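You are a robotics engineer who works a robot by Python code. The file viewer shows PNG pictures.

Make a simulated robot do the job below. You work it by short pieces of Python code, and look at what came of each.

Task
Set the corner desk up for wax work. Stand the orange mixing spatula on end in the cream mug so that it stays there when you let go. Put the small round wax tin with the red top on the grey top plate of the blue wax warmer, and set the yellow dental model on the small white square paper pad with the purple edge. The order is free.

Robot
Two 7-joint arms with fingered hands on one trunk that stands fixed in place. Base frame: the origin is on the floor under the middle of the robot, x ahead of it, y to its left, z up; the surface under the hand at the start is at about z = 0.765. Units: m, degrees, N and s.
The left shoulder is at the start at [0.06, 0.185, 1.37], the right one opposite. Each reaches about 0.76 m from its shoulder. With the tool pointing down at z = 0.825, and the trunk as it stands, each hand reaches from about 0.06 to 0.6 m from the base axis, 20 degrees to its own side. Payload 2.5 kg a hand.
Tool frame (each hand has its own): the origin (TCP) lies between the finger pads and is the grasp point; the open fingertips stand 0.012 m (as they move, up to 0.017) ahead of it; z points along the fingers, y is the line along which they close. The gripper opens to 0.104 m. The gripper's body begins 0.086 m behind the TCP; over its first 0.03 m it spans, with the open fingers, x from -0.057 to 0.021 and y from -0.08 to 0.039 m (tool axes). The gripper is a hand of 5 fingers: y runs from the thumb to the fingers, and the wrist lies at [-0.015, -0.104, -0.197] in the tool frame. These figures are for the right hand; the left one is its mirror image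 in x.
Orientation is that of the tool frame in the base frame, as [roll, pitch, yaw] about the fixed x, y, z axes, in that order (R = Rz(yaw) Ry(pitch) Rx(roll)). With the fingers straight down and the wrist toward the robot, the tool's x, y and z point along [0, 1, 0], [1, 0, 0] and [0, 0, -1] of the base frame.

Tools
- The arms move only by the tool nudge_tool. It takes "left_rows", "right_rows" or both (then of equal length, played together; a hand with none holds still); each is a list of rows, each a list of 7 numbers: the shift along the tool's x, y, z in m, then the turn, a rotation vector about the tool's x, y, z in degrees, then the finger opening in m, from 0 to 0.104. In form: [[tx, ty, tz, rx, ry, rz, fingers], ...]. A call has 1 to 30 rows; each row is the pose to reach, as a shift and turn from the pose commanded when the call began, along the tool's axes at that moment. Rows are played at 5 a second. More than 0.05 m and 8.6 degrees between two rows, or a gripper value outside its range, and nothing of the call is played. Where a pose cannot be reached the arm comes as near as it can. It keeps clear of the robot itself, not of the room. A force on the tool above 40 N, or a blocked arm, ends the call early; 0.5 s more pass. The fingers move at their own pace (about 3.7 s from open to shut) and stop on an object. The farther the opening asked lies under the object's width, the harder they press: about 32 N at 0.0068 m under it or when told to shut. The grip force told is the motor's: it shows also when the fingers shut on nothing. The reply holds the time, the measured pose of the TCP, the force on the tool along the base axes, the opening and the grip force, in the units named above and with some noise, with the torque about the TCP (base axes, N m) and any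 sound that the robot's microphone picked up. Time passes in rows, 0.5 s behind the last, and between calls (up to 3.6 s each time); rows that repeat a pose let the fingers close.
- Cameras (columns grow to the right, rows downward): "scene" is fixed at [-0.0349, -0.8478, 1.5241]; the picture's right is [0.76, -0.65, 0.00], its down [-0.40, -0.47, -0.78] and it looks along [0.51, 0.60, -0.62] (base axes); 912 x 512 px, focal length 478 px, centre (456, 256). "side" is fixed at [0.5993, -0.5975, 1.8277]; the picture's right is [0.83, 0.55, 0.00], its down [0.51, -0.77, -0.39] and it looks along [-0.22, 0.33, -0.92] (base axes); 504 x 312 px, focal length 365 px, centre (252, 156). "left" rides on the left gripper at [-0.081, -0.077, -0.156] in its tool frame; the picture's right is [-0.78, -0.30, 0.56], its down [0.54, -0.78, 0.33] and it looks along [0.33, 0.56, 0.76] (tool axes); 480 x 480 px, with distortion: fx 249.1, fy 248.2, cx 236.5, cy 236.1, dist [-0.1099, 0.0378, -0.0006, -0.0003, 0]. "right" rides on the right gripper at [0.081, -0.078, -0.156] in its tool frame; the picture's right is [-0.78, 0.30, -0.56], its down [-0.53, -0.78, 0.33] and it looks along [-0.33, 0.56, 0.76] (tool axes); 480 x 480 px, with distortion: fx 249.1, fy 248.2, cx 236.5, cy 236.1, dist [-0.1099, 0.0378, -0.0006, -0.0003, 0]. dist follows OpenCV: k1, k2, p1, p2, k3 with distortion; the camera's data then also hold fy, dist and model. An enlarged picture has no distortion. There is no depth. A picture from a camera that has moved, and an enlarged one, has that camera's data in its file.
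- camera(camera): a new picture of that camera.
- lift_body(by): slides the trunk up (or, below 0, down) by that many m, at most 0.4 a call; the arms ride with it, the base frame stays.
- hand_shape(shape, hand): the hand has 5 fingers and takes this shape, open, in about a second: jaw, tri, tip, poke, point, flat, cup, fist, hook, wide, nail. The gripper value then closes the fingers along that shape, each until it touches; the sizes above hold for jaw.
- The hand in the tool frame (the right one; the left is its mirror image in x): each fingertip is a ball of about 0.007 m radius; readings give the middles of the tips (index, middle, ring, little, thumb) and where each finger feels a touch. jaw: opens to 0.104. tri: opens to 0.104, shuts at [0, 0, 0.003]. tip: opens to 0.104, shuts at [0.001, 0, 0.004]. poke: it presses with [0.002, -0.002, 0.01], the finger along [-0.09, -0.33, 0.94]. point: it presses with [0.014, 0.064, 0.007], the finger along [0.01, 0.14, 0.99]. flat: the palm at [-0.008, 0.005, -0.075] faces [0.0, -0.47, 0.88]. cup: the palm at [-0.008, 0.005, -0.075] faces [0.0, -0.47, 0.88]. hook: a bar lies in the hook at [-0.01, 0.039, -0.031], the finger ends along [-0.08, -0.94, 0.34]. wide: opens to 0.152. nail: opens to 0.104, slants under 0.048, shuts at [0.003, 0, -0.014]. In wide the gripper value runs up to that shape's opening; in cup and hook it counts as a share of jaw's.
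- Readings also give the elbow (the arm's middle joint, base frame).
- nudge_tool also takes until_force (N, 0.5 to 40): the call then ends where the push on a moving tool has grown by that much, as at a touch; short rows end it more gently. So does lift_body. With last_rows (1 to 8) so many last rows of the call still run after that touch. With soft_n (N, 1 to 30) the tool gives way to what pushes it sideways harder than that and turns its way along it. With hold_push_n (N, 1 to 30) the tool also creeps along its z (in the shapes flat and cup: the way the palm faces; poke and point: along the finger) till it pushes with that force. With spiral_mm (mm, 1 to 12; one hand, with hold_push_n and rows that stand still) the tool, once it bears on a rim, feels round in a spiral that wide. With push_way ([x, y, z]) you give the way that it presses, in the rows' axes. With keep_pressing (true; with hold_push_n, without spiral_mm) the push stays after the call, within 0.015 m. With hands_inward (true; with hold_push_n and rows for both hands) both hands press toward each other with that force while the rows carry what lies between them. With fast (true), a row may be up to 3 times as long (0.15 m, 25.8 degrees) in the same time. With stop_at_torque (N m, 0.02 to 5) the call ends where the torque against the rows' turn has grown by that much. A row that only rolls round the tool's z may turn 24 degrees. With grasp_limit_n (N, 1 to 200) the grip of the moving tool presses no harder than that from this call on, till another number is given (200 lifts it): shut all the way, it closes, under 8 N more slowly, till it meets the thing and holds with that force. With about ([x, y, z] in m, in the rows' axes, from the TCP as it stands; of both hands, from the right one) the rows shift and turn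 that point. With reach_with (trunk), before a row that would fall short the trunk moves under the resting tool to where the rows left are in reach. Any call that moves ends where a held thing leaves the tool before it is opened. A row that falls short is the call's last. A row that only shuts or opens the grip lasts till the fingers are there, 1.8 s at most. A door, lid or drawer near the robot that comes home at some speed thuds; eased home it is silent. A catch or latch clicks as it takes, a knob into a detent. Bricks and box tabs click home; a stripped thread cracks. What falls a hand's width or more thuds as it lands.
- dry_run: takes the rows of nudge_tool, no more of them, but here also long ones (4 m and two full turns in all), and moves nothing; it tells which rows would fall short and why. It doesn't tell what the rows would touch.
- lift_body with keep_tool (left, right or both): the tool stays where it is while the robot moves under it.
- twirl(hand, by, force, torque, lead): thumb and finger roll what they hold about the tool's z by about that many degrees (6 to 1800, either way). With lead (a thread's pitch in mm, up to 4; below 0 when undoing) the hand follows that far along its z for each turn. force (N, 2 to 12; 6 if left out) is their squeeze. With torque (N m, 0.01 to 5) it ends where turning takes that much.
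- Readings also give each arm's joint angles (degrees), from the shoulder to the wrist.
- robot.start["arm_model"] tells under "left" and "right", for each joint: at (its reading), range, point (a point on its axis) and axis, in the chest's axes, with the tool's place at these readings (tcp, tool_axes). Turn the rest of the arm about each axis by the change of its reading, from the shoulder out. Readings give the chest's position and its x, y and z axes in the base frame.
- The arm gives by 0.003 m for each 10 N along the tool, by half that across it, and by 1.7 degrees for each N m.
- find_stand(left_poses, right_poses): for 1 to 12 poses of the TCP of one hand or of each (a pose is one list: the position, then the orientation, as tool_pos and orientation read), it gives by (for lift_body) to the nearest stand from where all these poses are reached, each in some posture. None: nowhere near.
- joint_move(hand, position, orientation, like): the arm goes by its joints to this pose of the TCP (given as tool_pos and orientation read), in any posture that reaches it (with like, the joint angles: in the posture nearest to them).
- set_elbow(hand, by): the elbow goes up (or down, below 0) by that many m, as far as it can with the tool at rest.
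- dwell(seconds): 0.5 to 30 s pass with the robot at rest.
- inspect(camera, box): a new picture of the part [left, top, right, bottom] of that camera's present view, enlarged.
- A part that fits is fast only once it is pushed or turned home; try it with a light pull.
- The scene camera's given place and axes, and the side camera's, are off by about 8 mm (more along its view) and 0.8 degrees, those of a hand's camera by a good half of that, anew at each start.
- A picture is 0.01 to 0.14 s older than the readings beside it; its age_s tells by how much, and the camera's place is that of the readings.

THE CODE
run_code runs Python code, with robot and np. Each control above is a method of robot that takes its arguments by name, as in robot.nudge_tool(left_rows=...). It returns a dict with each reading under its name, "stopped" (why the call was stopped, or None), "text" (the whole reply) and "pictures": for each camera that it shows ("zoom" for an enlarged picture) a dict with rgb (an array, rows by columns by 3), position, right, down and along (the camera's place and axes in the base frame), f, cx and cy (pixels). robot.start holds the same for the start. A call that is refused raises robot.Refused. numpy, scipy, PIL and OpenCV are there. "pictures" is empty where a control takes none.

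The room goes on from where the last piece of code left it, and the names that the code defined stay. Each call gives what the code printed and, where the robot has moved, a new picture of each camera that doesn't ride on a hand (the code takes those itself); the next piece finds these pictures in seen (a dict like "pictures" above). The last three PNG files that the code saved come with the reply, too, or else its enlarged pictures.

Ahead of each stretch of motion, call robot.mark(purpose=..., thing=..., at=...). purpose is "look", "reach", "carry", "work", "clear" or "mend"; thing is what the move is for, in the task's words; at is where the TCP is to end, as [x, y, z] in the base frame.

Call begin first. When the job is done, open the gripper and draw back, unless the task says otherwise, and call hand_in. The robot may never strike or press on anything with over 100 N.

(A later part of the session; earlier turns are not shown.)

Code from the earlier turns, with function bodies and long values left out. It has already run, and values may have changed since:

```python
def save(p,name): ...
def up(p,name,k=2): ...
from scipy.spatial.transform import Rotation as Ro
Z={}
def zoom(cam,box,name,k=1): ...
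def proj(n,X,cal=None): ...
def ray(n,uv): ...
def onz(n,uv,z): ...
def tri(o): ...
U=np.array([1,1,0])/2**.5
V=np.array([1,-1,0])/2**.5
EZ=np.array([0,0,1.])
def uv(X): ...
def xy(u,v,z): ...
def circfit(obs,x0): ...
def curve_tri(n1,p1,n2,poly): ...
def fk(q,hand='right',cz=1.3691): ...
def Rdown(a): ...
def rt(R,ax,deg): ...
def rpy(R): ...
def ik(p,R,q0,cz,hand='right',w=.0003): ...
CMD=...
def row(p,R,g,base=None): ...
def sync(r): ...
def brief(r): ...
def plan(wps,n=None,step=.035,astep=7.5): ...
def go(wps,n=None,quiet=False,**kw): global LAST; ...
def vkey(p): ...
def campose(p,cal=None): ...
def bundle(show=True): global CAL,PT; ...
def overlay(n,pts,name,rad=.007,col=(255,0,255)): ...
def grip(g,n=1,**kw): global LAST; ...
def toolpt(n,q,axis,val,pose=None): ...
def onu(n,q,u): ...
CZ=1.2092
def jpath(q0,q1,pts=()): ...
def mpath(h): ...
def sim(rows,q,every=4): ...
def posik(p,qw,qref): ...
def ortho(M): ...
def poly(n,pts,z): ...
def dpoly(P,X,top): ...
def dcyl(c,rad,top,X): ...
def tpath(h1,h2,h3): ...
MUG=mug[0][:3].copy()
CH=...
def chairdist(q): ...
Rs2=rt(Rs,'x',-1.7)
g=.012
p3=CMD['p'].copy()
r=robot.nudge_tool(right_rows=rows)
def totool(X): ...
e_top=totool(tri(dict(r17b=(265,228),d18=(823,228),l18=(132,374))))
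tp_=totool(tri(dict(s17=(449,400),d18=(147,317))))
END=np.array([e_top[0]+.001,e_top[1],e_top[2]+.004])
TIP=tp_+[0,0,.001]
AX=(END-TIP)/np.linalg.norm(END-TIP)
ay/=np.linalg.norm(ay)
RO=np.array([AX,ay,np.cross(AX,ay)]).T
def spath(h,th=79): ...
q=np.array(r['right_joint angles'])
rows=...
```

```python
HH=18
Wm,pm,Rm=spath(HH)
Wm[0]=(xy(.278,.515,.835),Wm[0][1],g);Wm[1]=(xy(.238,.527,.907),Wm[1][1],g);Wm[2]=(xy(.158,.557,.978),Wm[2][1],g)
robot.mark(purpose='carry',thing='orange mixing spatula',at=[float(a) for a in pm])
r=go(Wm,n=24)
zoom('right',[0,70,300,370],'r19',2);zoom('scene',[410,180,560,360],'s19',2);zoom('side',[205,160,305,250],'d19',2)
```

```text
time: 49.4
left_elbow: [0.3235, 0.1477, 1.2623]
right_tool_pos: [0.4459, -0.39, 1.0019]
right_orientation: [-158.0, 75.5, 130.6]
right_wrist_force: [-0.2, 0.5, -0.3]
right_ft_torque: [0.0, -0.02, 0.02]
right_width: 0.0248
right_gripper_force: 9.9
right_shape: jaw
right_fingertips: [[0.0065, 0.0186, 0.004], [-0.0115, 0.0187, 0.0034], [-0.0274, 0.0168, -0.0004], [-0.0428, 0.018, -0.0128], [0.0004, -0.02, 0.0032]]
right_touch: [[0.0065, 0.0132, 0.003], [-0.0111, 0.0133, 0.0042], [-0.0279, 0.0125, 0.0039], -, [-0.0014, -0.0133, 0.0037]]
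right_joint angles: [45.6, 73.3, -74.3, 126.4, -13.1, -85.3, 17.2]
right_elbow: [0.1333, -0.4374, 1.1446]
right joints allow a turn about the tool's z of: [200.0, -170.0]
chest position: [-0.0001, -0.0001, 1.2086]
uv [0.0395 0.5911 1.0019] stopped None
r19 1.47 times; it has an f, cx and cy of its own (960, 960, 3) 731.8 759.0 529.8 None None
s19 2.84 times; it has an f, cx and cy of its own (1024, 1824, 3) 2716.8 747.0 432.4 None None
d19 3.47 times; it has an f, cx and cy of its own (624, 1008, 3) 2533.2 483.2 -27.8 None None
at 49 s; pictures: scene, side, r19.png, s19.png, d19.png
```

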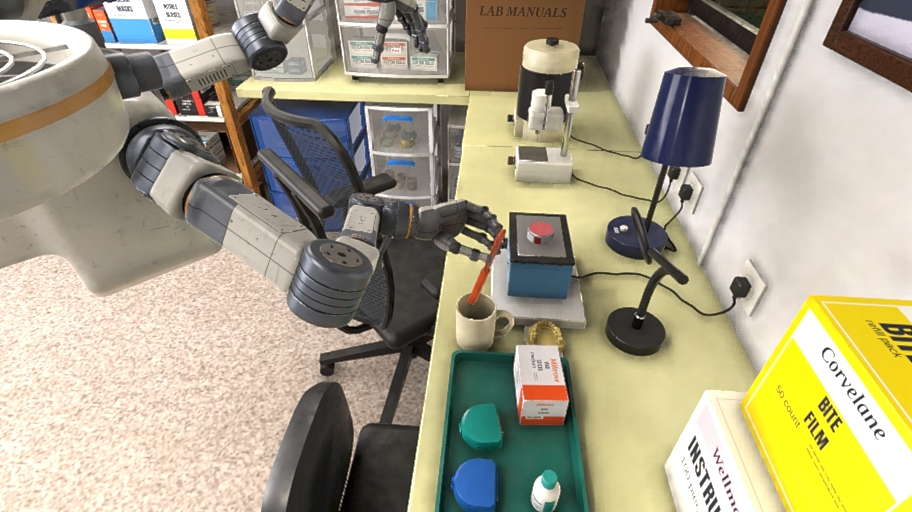

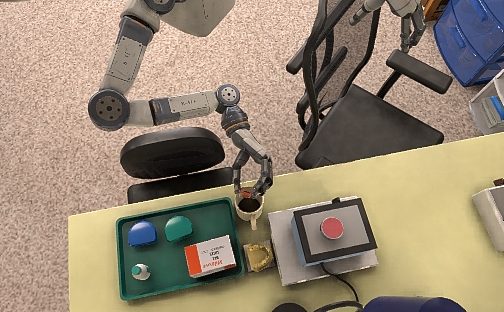

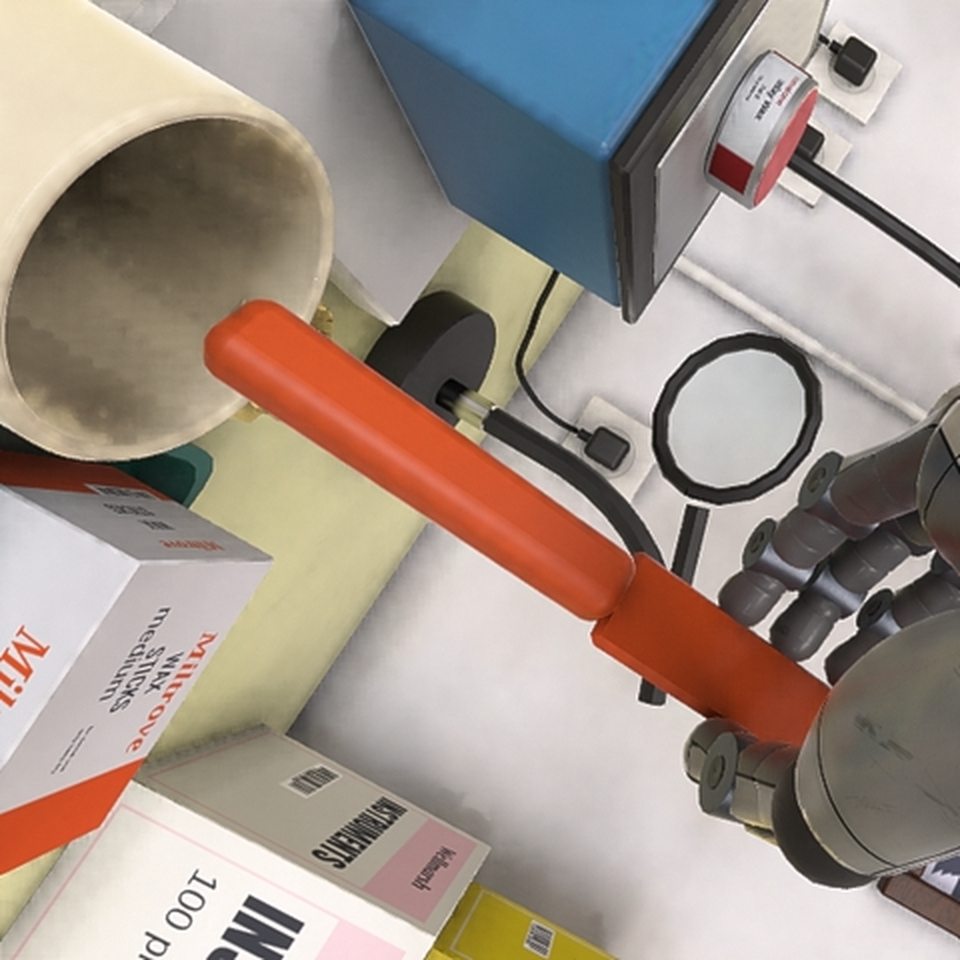

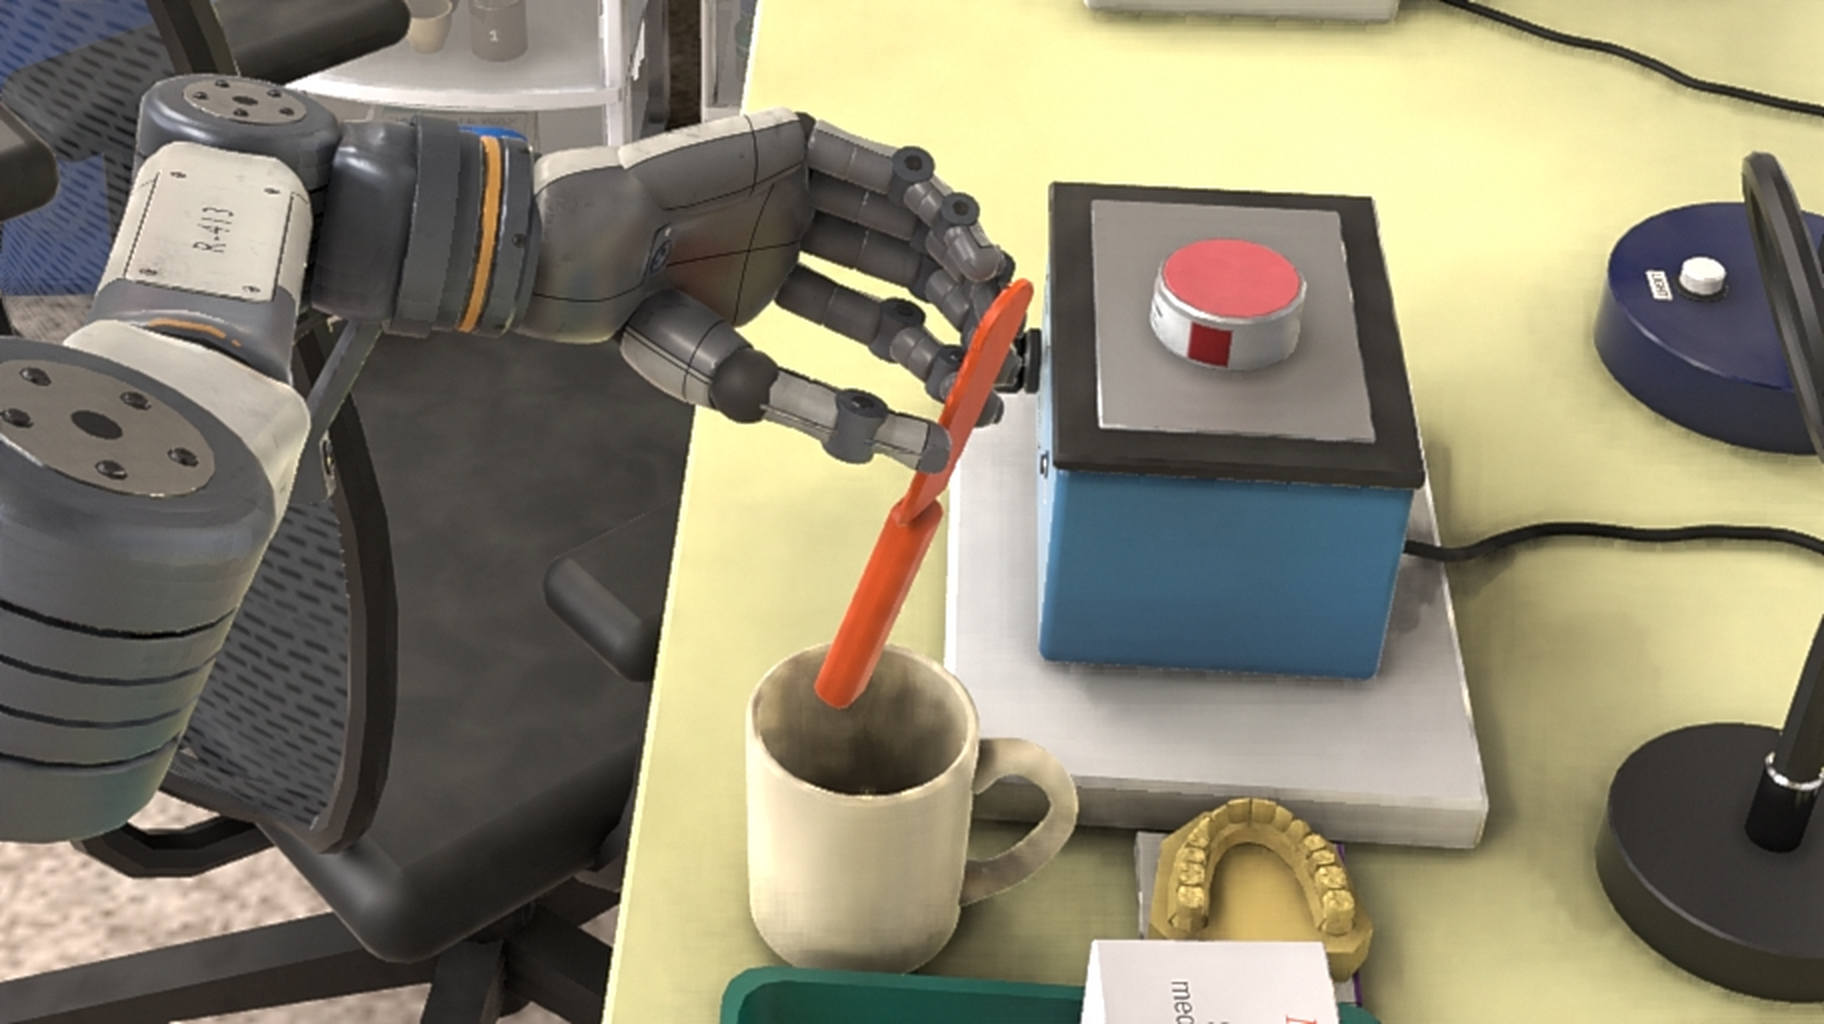

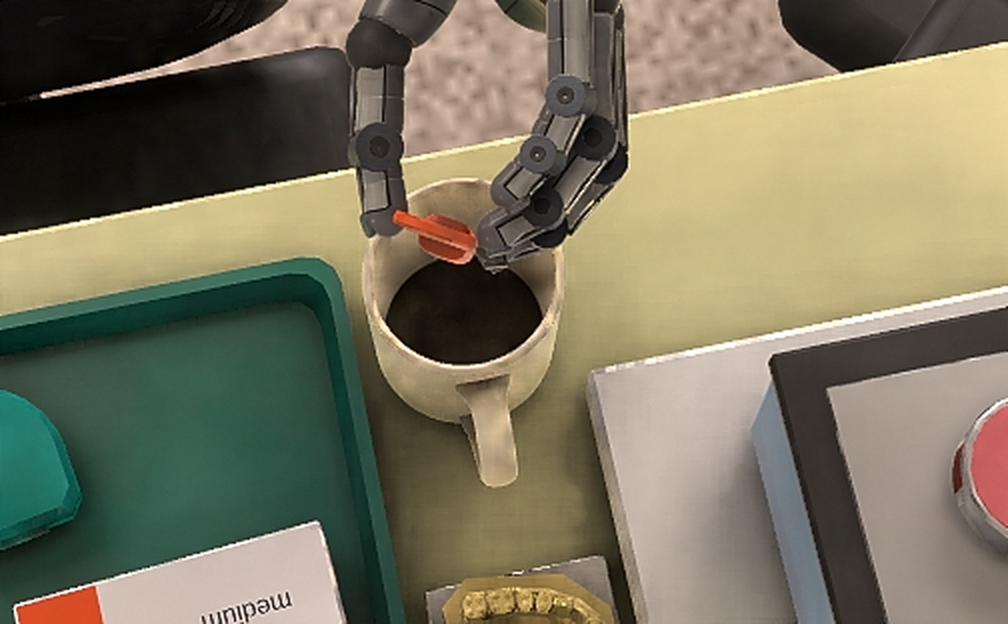

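```python
E_=tri(dict(s19=(835,697),r19=(226,326))); J_=tri(dict(s19=(917,513),r19=(620,592),d19=(443,238)))
print(uv(E_),uv(J_),totool(E_),totool(J_),np.linalg.norm(E_-J_))
d=(J_-E_)/np.linalg.norm(J_-E_); print('lean',np.degrees(np.arccos(d[2])),'dir',np.degrees(np.arctan2(d[1],d[0])),'flat normal',np.degrees(np.arctan2(Rm[1,2],Rm[0,2])))
print('tip check',proj('s19',E_+d*.189),proj('d19',E_+d*.189),proj('d19',E_))
m2=circfit(dict(s19=[(746,718),(979,728),(860,643),(870,806)],r19=[(333,215),(205,98),(100,461),(60,172)],d19=[(362,276),(565,276),(465,375)]),[.44,-.367,.86,.04]);print(m2,MUG)
```

```text
[0.0495 0.5594 0.8721] [0.0417 0.5839 0.9631] [ 0.1349  0.0069 -0.0009] [0.0405 0.0021 0.0024] 0.09463230433710973
lean 15.752454812088788 dir -62.75778447612287 flat normal -72.0
tip check [1013.6417  295.8569] [433.3901 230.5516] [455.0406 242.8467]
(array([ 0.4387, -0.3652,  0.8582,  0.0399]), np.float64(0.0016143060101749263)) [ 0.4388 -0.3672  0.862 ]
at 49 s; pictures: none, as the robot has not moved
```

```python
END=totool(E_); d=d+np.array([.003,-.006,0]); d/=np.linalg.norm(d)
far=np.array([np.cos(np.radians(-70)),np.sin(np.radians(-70)),0]); ln=np.radians(14.5)
dn=far*np.sin(ln)+EZ*np.cos(ln)
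Rc=Ro.align_vectors([dn],[d])[0].as_matrix(); Rm2=Rc@CMD['R']
rimpt=np.array([.4388,-.3665,.860])+far*.0255
def pose_end(z,back=0): return rimpt+dn*(z-.860)/dn[2]-far*back-Rm2@END
print(uv(pose_end(.772)),uv(pose_end(.772)+Rm2@END))
robot.mark(purpose='carry',thing='orange mixing spatula',at=[float(a) for a in pose_end(.772)])
r=go([(pose_end(.781,.003),Rm2,g)],n=8,quiet=True)
p_before=CMD['p'].copy(); pe=pose_end(.772)-EZ*.005
r=go([(pe,Rm2,g)],n=7,until_force=2)
if r['stopped']:
    t=(p_before[2]-r['right_tool_pos'][2])/(p_before[2]-pe[2]); CMD['p']=p_before+(pe-p_before)*min(t,1); CMD['R']=Rm2
print('end z',(np.array(r['right_tool_pos'])+Rm2@END))
zoom('right',[0,70,300,370],'r20',2);zoom('scene',[410,230,560,360],'s20',1);zoom('side',[205,160,305,250],'d20',2)
```

```text
[0.0376 0.5985 0.9039] [0.05   0.5719 0.772 ]
time: 53.4
left_elbow: [0.3213, 0.1442, 1.2591]
right_tool_pos: [0.4495, -0.396, 0.9012]
right_orientation: [-164.0, 77.3, 124.6]
right_wrist_force: [0.0, 0.2, 1.6]
right_ft_torque: [-0.02, -0.03, -0.01]
right_width: 0.0248
right_gripper_force: 10.0
right_shape: jaw
right_fingertips: [[0.0062, 0.0188, 0.0031], [-0.0115, 0.0187, 0.0034], [-0.0291, 0.0169, 0.0003], [-0.0428, 0.018, -0.0128], [-0.0013, -0.0203, 0.0029]]
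right_touch: [[0.0061, 0.0142, 0.0023], [-0.011, 0.0132, 0.0043], [-0.0284, 0.0129, 0.0044], -, [-0.0009, -0.0141, 0.0032]]
right_joint angles: [38.3, 63.7, -83.1, 108.5, -28.0, -81.9, 32.5]
right_elbow: [0.1486, -0.4168, 1.1037]
right joints allow a turn about the tool's z of: [150.0, -210.0]
chest position: [-0.0, -0.0004, 1.2077]
stopped in row 7 (right hand): the force on the tool changed by as much as was asked; the commanded pose now lies on the row's line, as far along as the tool got
uv [0.0378 0.5979 0.9012] stopped stopped in row 7 (right hand): the force on the tool changed by as much as was asked; the commanded pose now lies on the row's line, as far along as the tool got
end z [ 0.4395 -0.3684  0.7693]
r20 1.47 times; it has an f, cx and cy of its own (960, 960, 3) 731.8 759.0 529.8 None None
s20 3.94 times; it has an f, cx and cy of its own (512, 912, 3) 1880.9 341.8 102.4 None None
d20 3.47 times; it has an f, cx and cy of its own (624, 1008, 3) 2533.2 483.2 -27.8 None None
at 53 s; pictures: scene, side, r20.png, s20.png, d20.png
```

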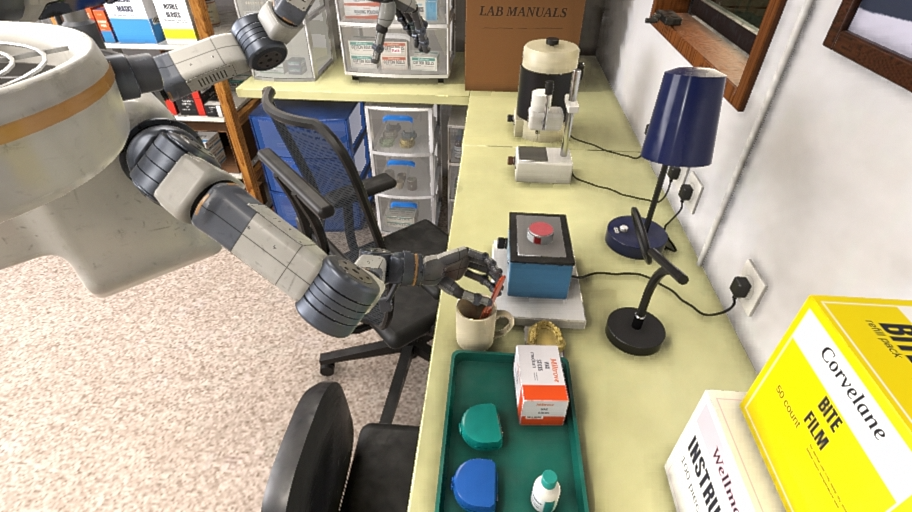

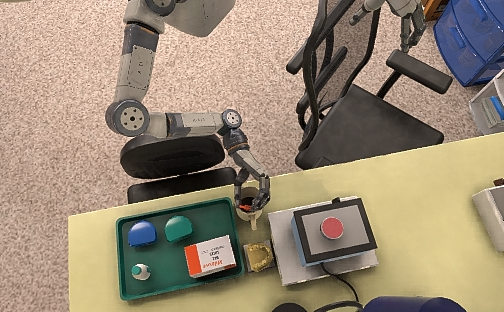

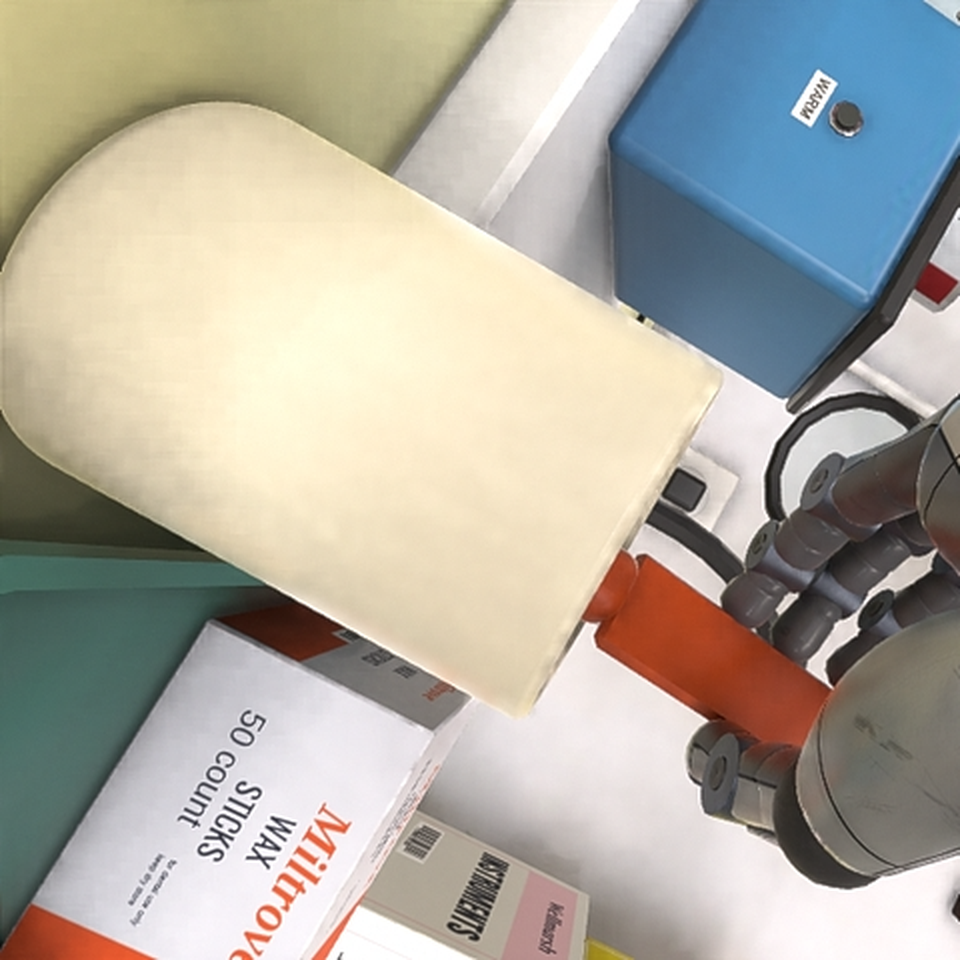

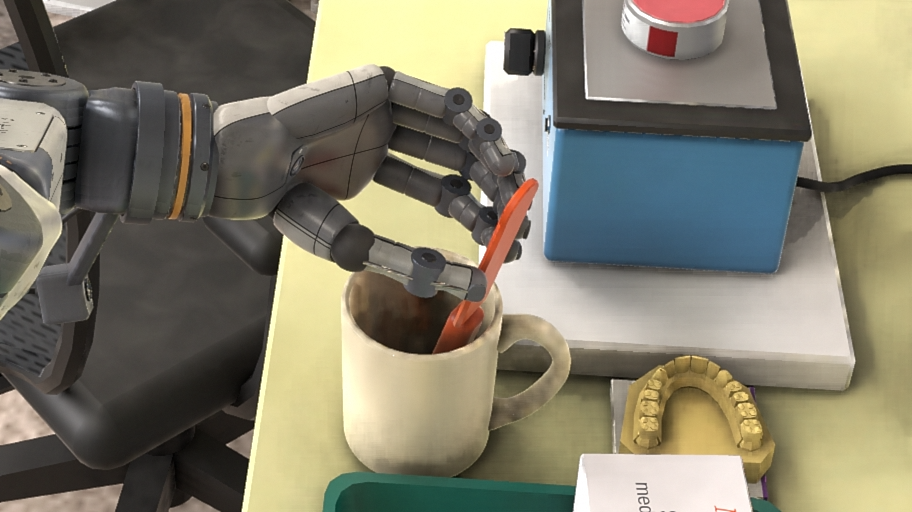

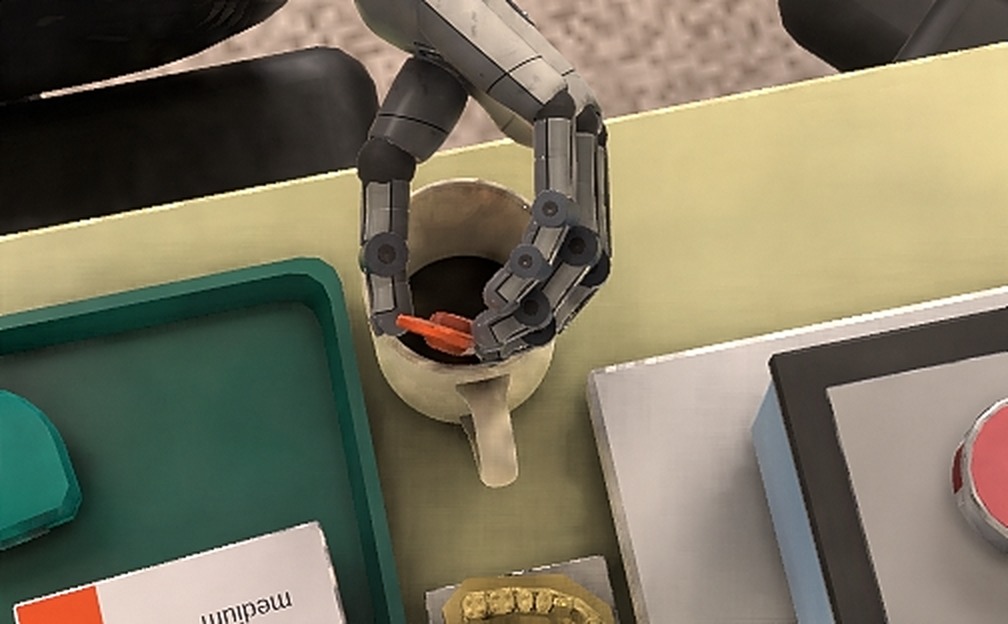

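```python
pf=CMD['p']-Rm2[:,2]*.095+EZ*.06
robot.mark(purpose='clear',thing='orange mixing spatula',at=[float(a) for a in pf])
r=grip(.050,1)
if 'right_touch' not in r['text']:
    r=go([(CMD['p']-Rm2[:,2]*.035+EZ*.008,Rm2,.066),(pf,Rm2,.085)],n=8)
zoom('scene',[420,200,620,400],'s21',2);zoom('side',[110,150,400,305],'d21',3);zoom('right',[0,70,360,430],'r21',2)
```

```text
time: 54.6
left_elbow: [0.323, 0.1432, 1.2573]
right_tool_pos: [0.4475, -0.3959, 0.9023]
right_orientation: [-164.0, 77.4, 124.2]
right_wrist_force: [-0.4, -0.5, 0.3]
right_mean force: [0.11, 0.19, 0.5]
right_ft_torque: [-0.05, 0.01, 0.01]
right_width: 0.0496
right_gripper_force: 0.1
right_shape: jaw
right_fingertips: [[0.0062, 0.0315, 0.0039], [-0.0111, 0.0323, 0.0041], [-0.0281, 0.0316, 0.0], [-0.0428, 0.035, -0.0117], [-0.0001, -0.0333, 0.0028]]
right_joint angles: [38.2, 63.6, -83.0, 108.7, -27.8, -82.5, 32.4]
right_elbow: [0.1475, -0.4173, 1.0998]
right joints allow a turn about the tool's z of: [150.0, -210.0]
chest position: [0.0001, -0.0004, 1.2077]
uv [0.0365 0.5964 0.9023] stopped None
time: 56.7
left_elbow: [0.323, 0.1432, 1.2573]
right_tool_pos: [0.4209, -0.3103, 0.9821]
right_orientation: [-164.0, 77.4, 124.2]
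right_wrist_force: [-0.7, -0.5, 0.9]
right_ft_torque: [-0.02, -0.03, 0.0]
right_width: 0.0843
right_gripper_force: 0.0
right_shape: jaw
right_fingertips: [[0.0064, 0.0485, 0.0039], [-0.011, 0.0491, 0.004], [-0.028, 0.0489, 0.0004], [-0.0433, 0.0516, -0.0162], [-0.0002, -0.0512, 0.0038]]
right_joint angles: [41.6, 57.3, -78.8, 129.7, -24.7, -104.7, 14.9]
right_elbow: [0.1674, -0.4012, 1.0883]
right joints allow a turn about the tool's z of: [150.0, -170.0]
chest position: [0.0001, -0.0004, 1.2077]
uv [0.0782 0.517  0.9821] stopped None
s21 2.56 times; it has an f, cx and cy of its own (1024, 1824, 3) 2445.2 584.4 286.8 None None
d21 1.74 times; it has an f, cx and cy of its own (936, 1512, 3) 1905.0 740.4000000000001 122.69999999999999 None None
r21 1.23 times; it has an f, cx and cy of its own (960, 960, 3) 610.8 630.6 442.4 None None
at 57 s; pictures: scene, side, s21.png, d21.png, r21.png
```

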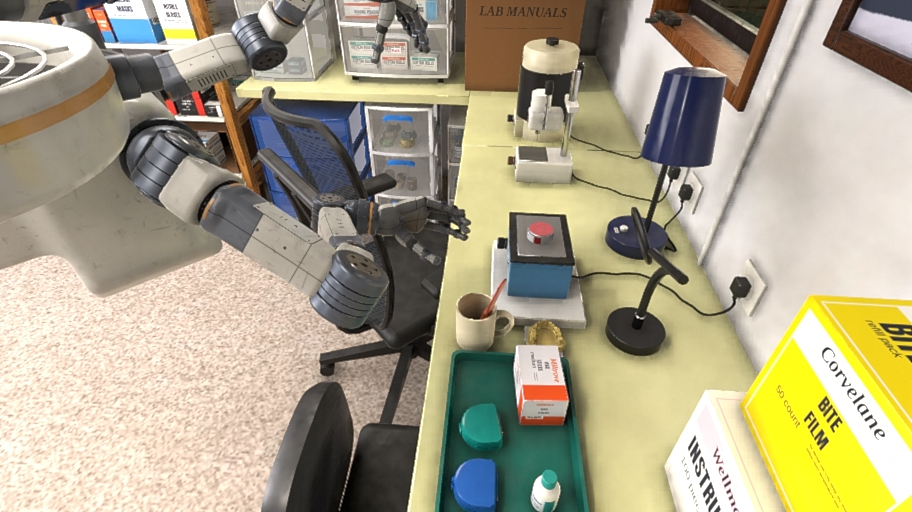

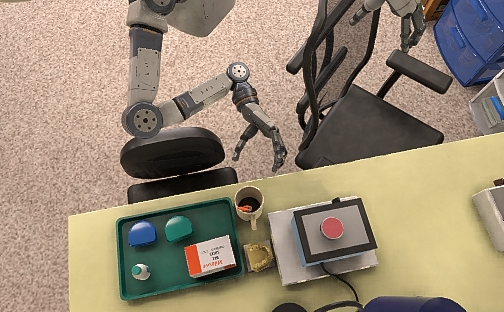

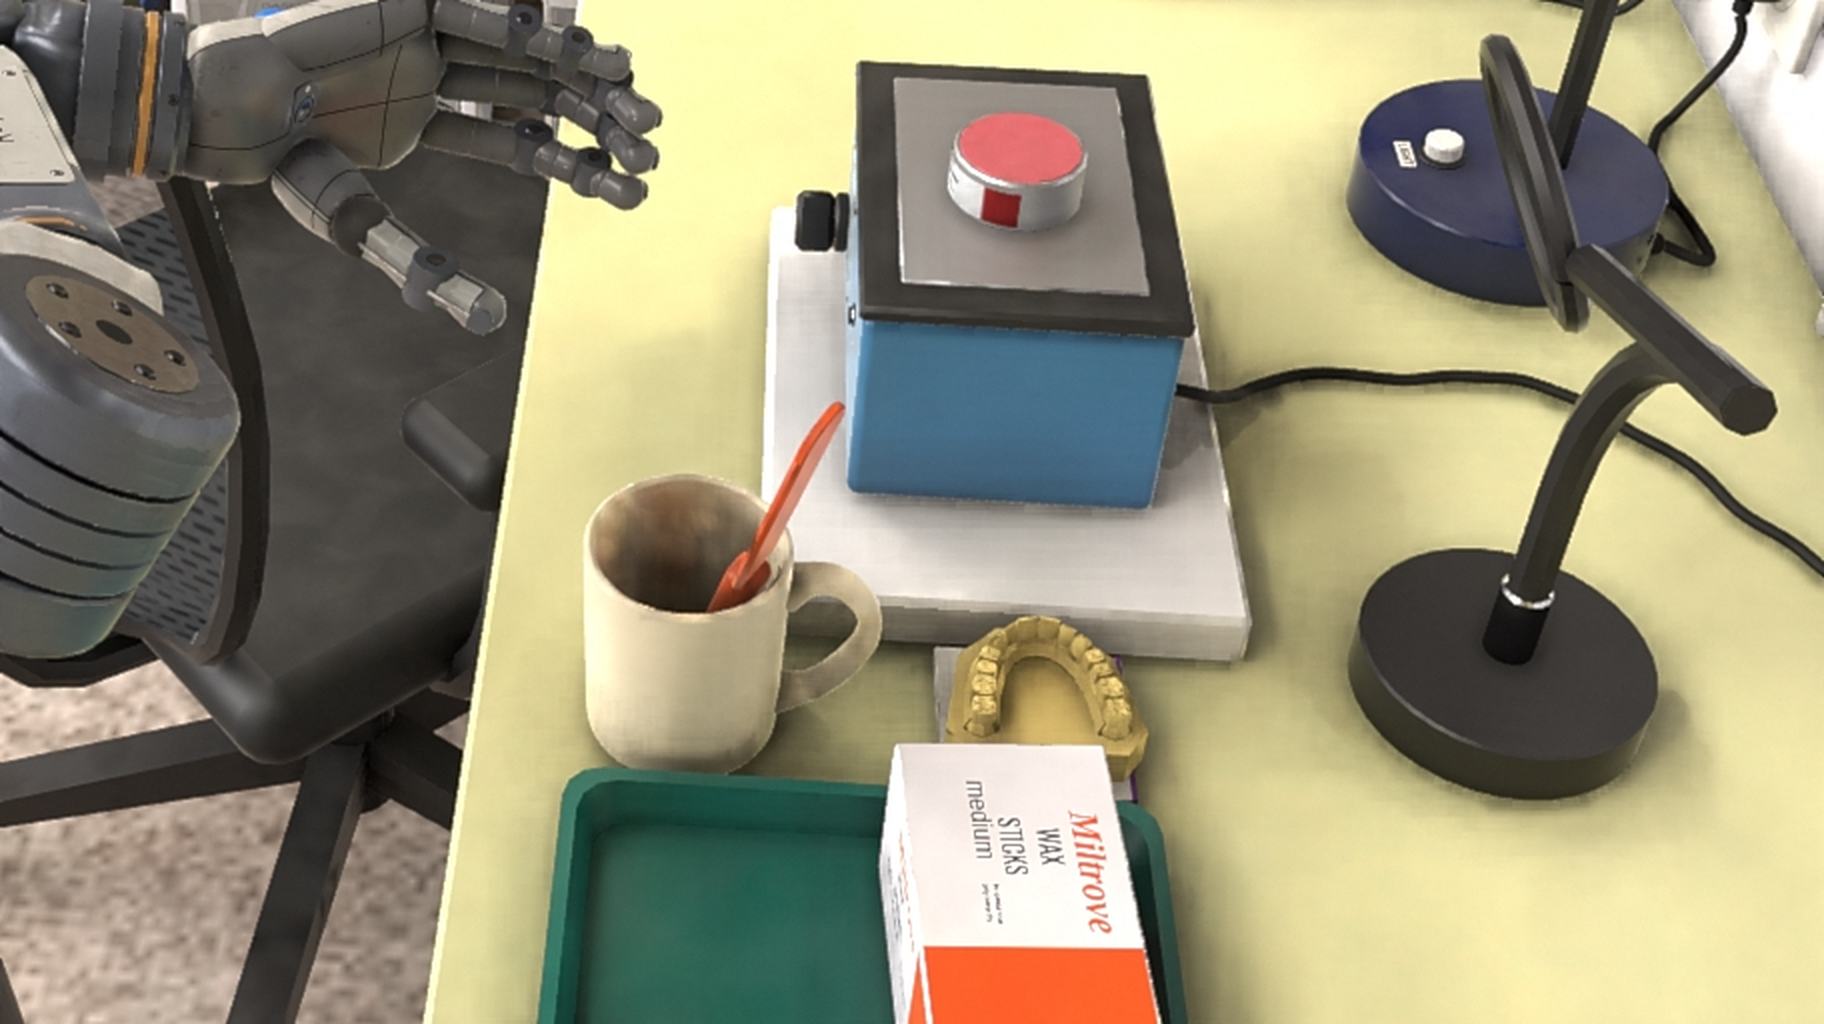

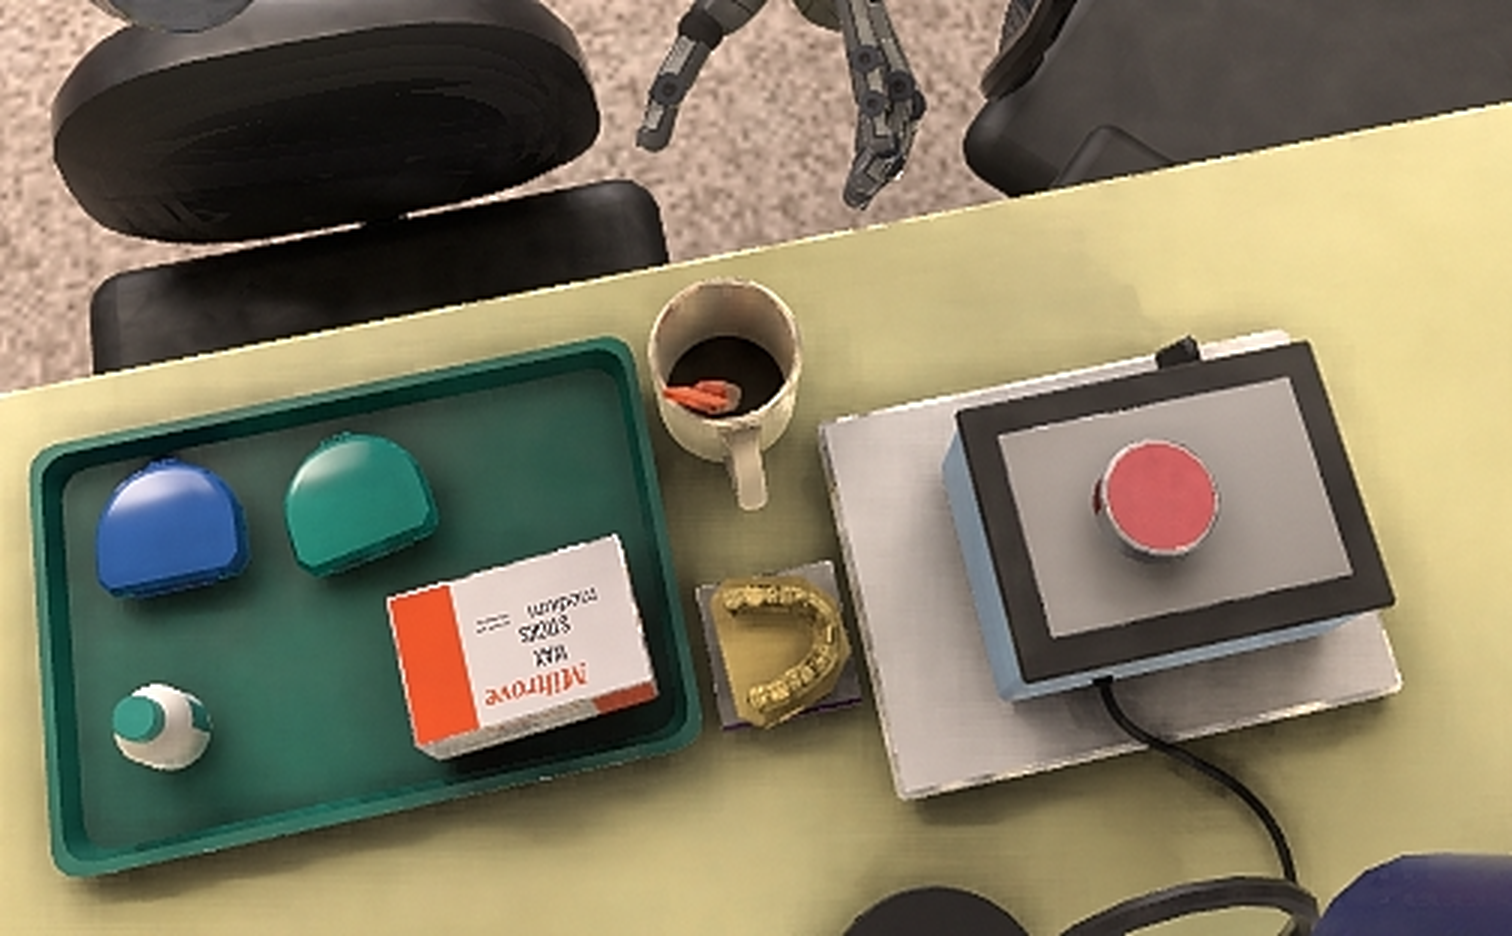

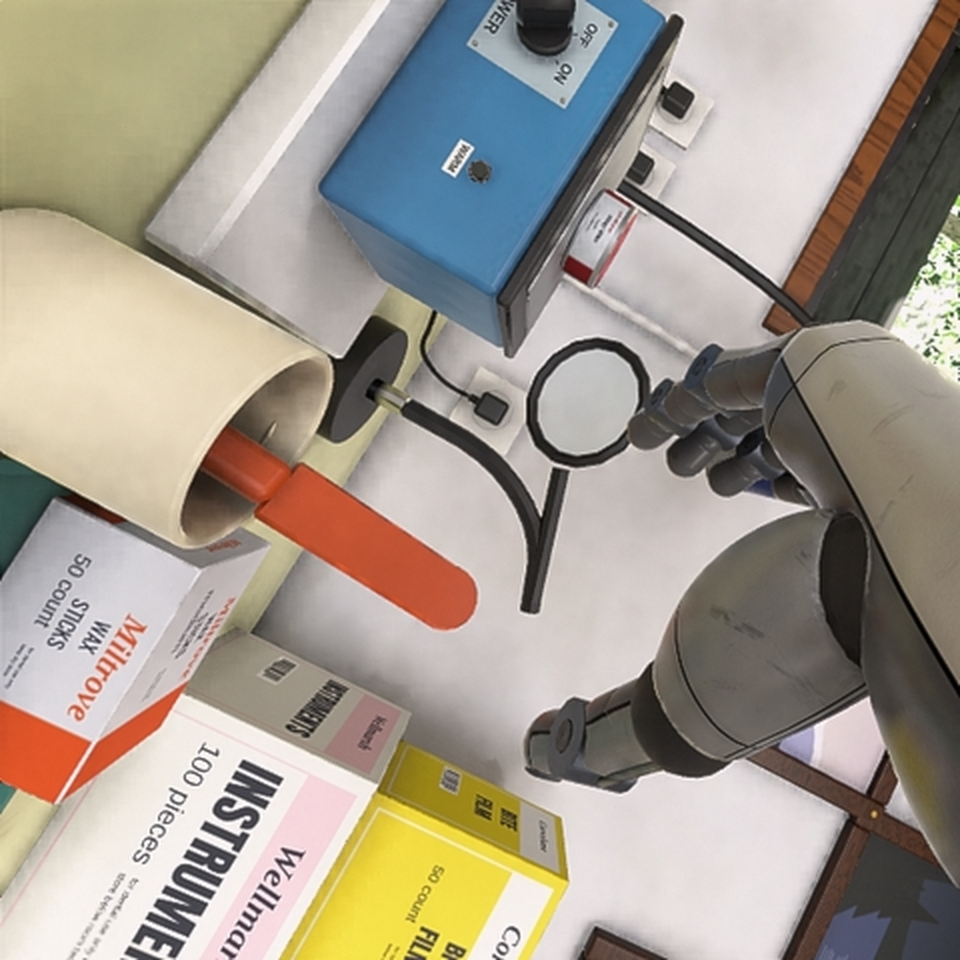

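```python
T_=tri(dict(s21=(840,405),r21=(470,615))); J2=tri(dict(s21=(745,570),r21=(277,488))); dd=T_-J2
print('tip',T_,'lean',np.degrees(np.arccos(dd[2]/np.linalg.norm(dd))))
r=robot.dwell(seconds=1.5)
zoom('scene',[420,200,620,400],'s22',2)
def orange(n):
    a=Z[n]['rgb'][380:630,680,:] if False else Z[n]['rgb'][380:560,740:860].astype(int)
    m=(a[...,0]-a[...,2]>110)&(a[...,0]-a[...,1]>80); y,x=np.nonzero(m); return x.mean().round(1),y.mean().round(1),y.min(),x.max()
print(orange('s21'),orange('s22'))
```

```text
tip [ 0.4545 -0.4218  0.9561] lean 18.925110460864886
s22 2.56 times; it has an f, cx and cy of its own (1024, 1824, 3) 2445.2 584.4 286.8 None None
(np.float64(52.4), np.float64(96.7), np.int64(23), np.int64(101)) (np.float64(52.5), np.float64(96.6), np.int64(23), np.int64(101))
at 58 s; pictures: scene, side, s22.png
```

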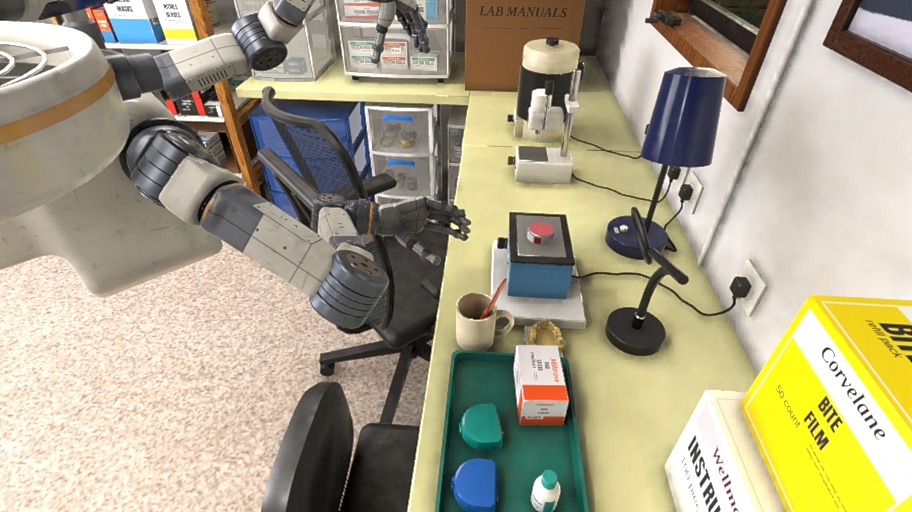

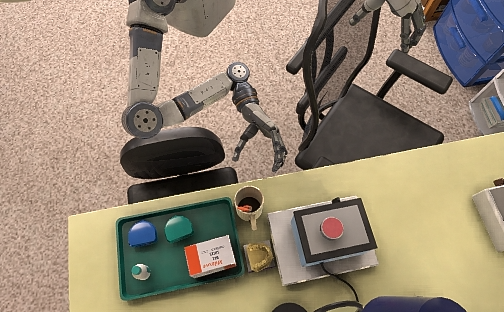

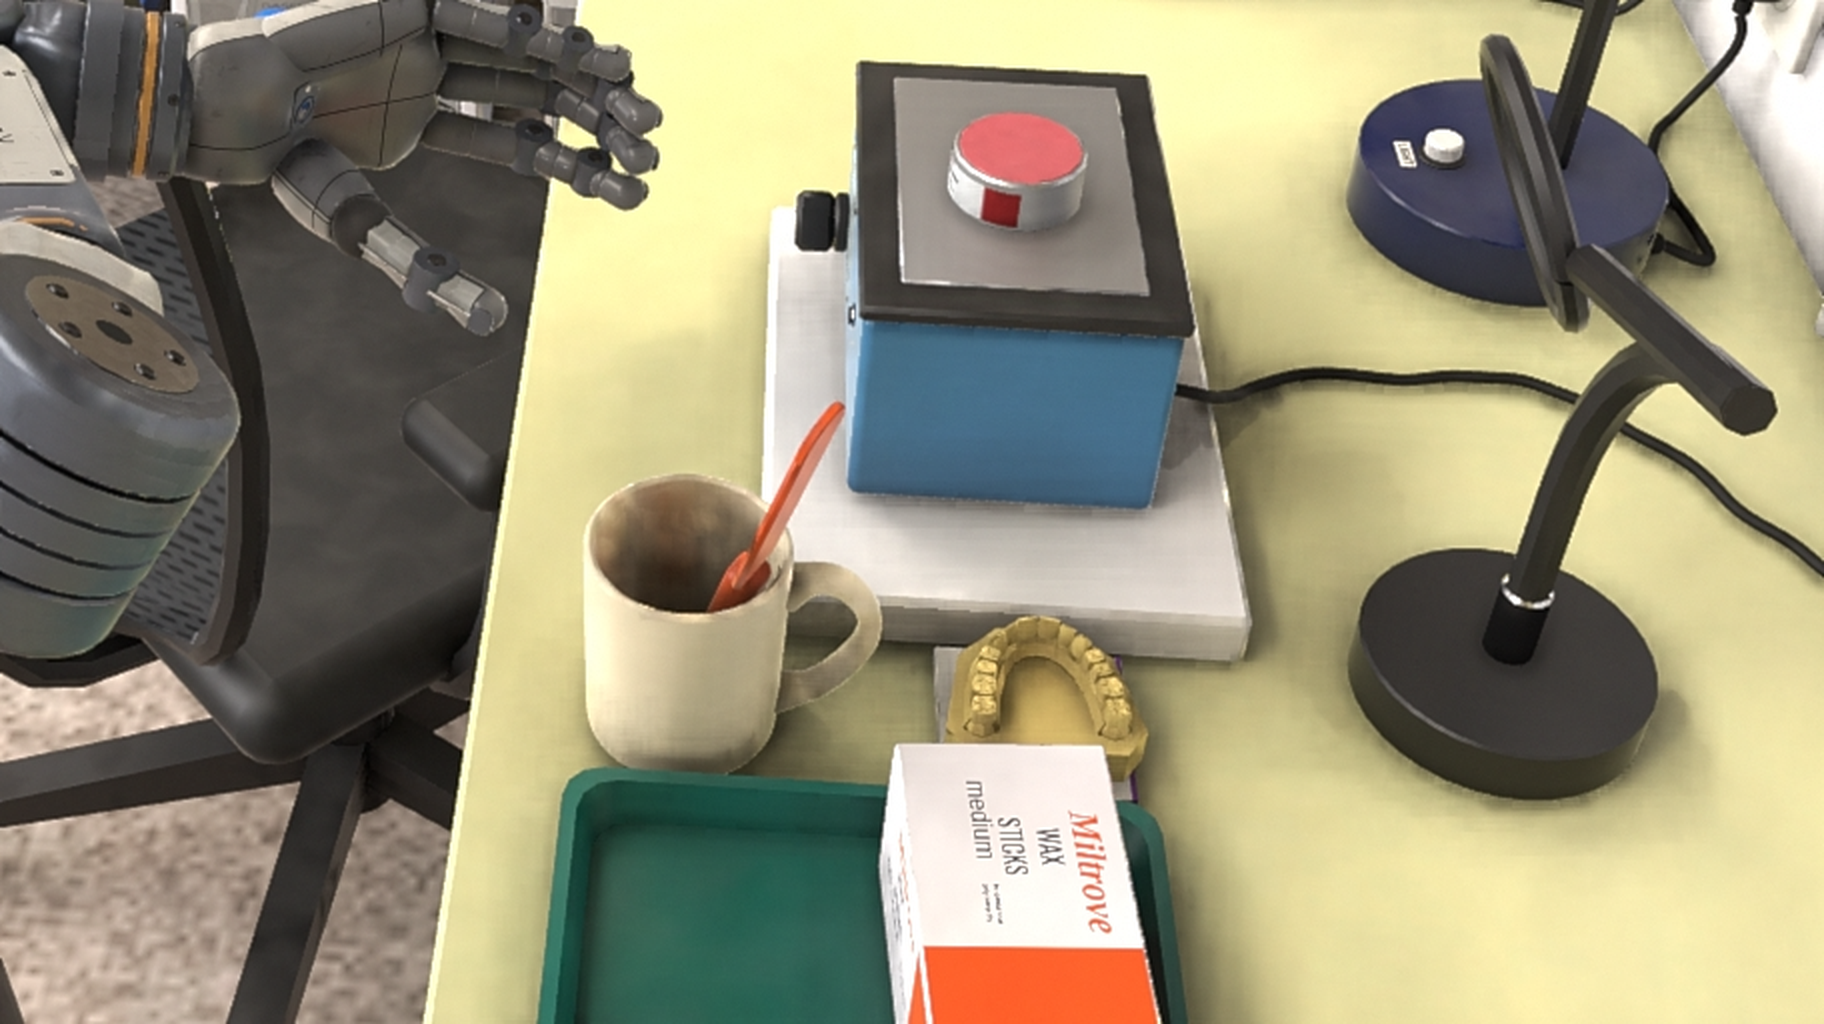

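Request:
hand_in()

```text
Handed in.
```

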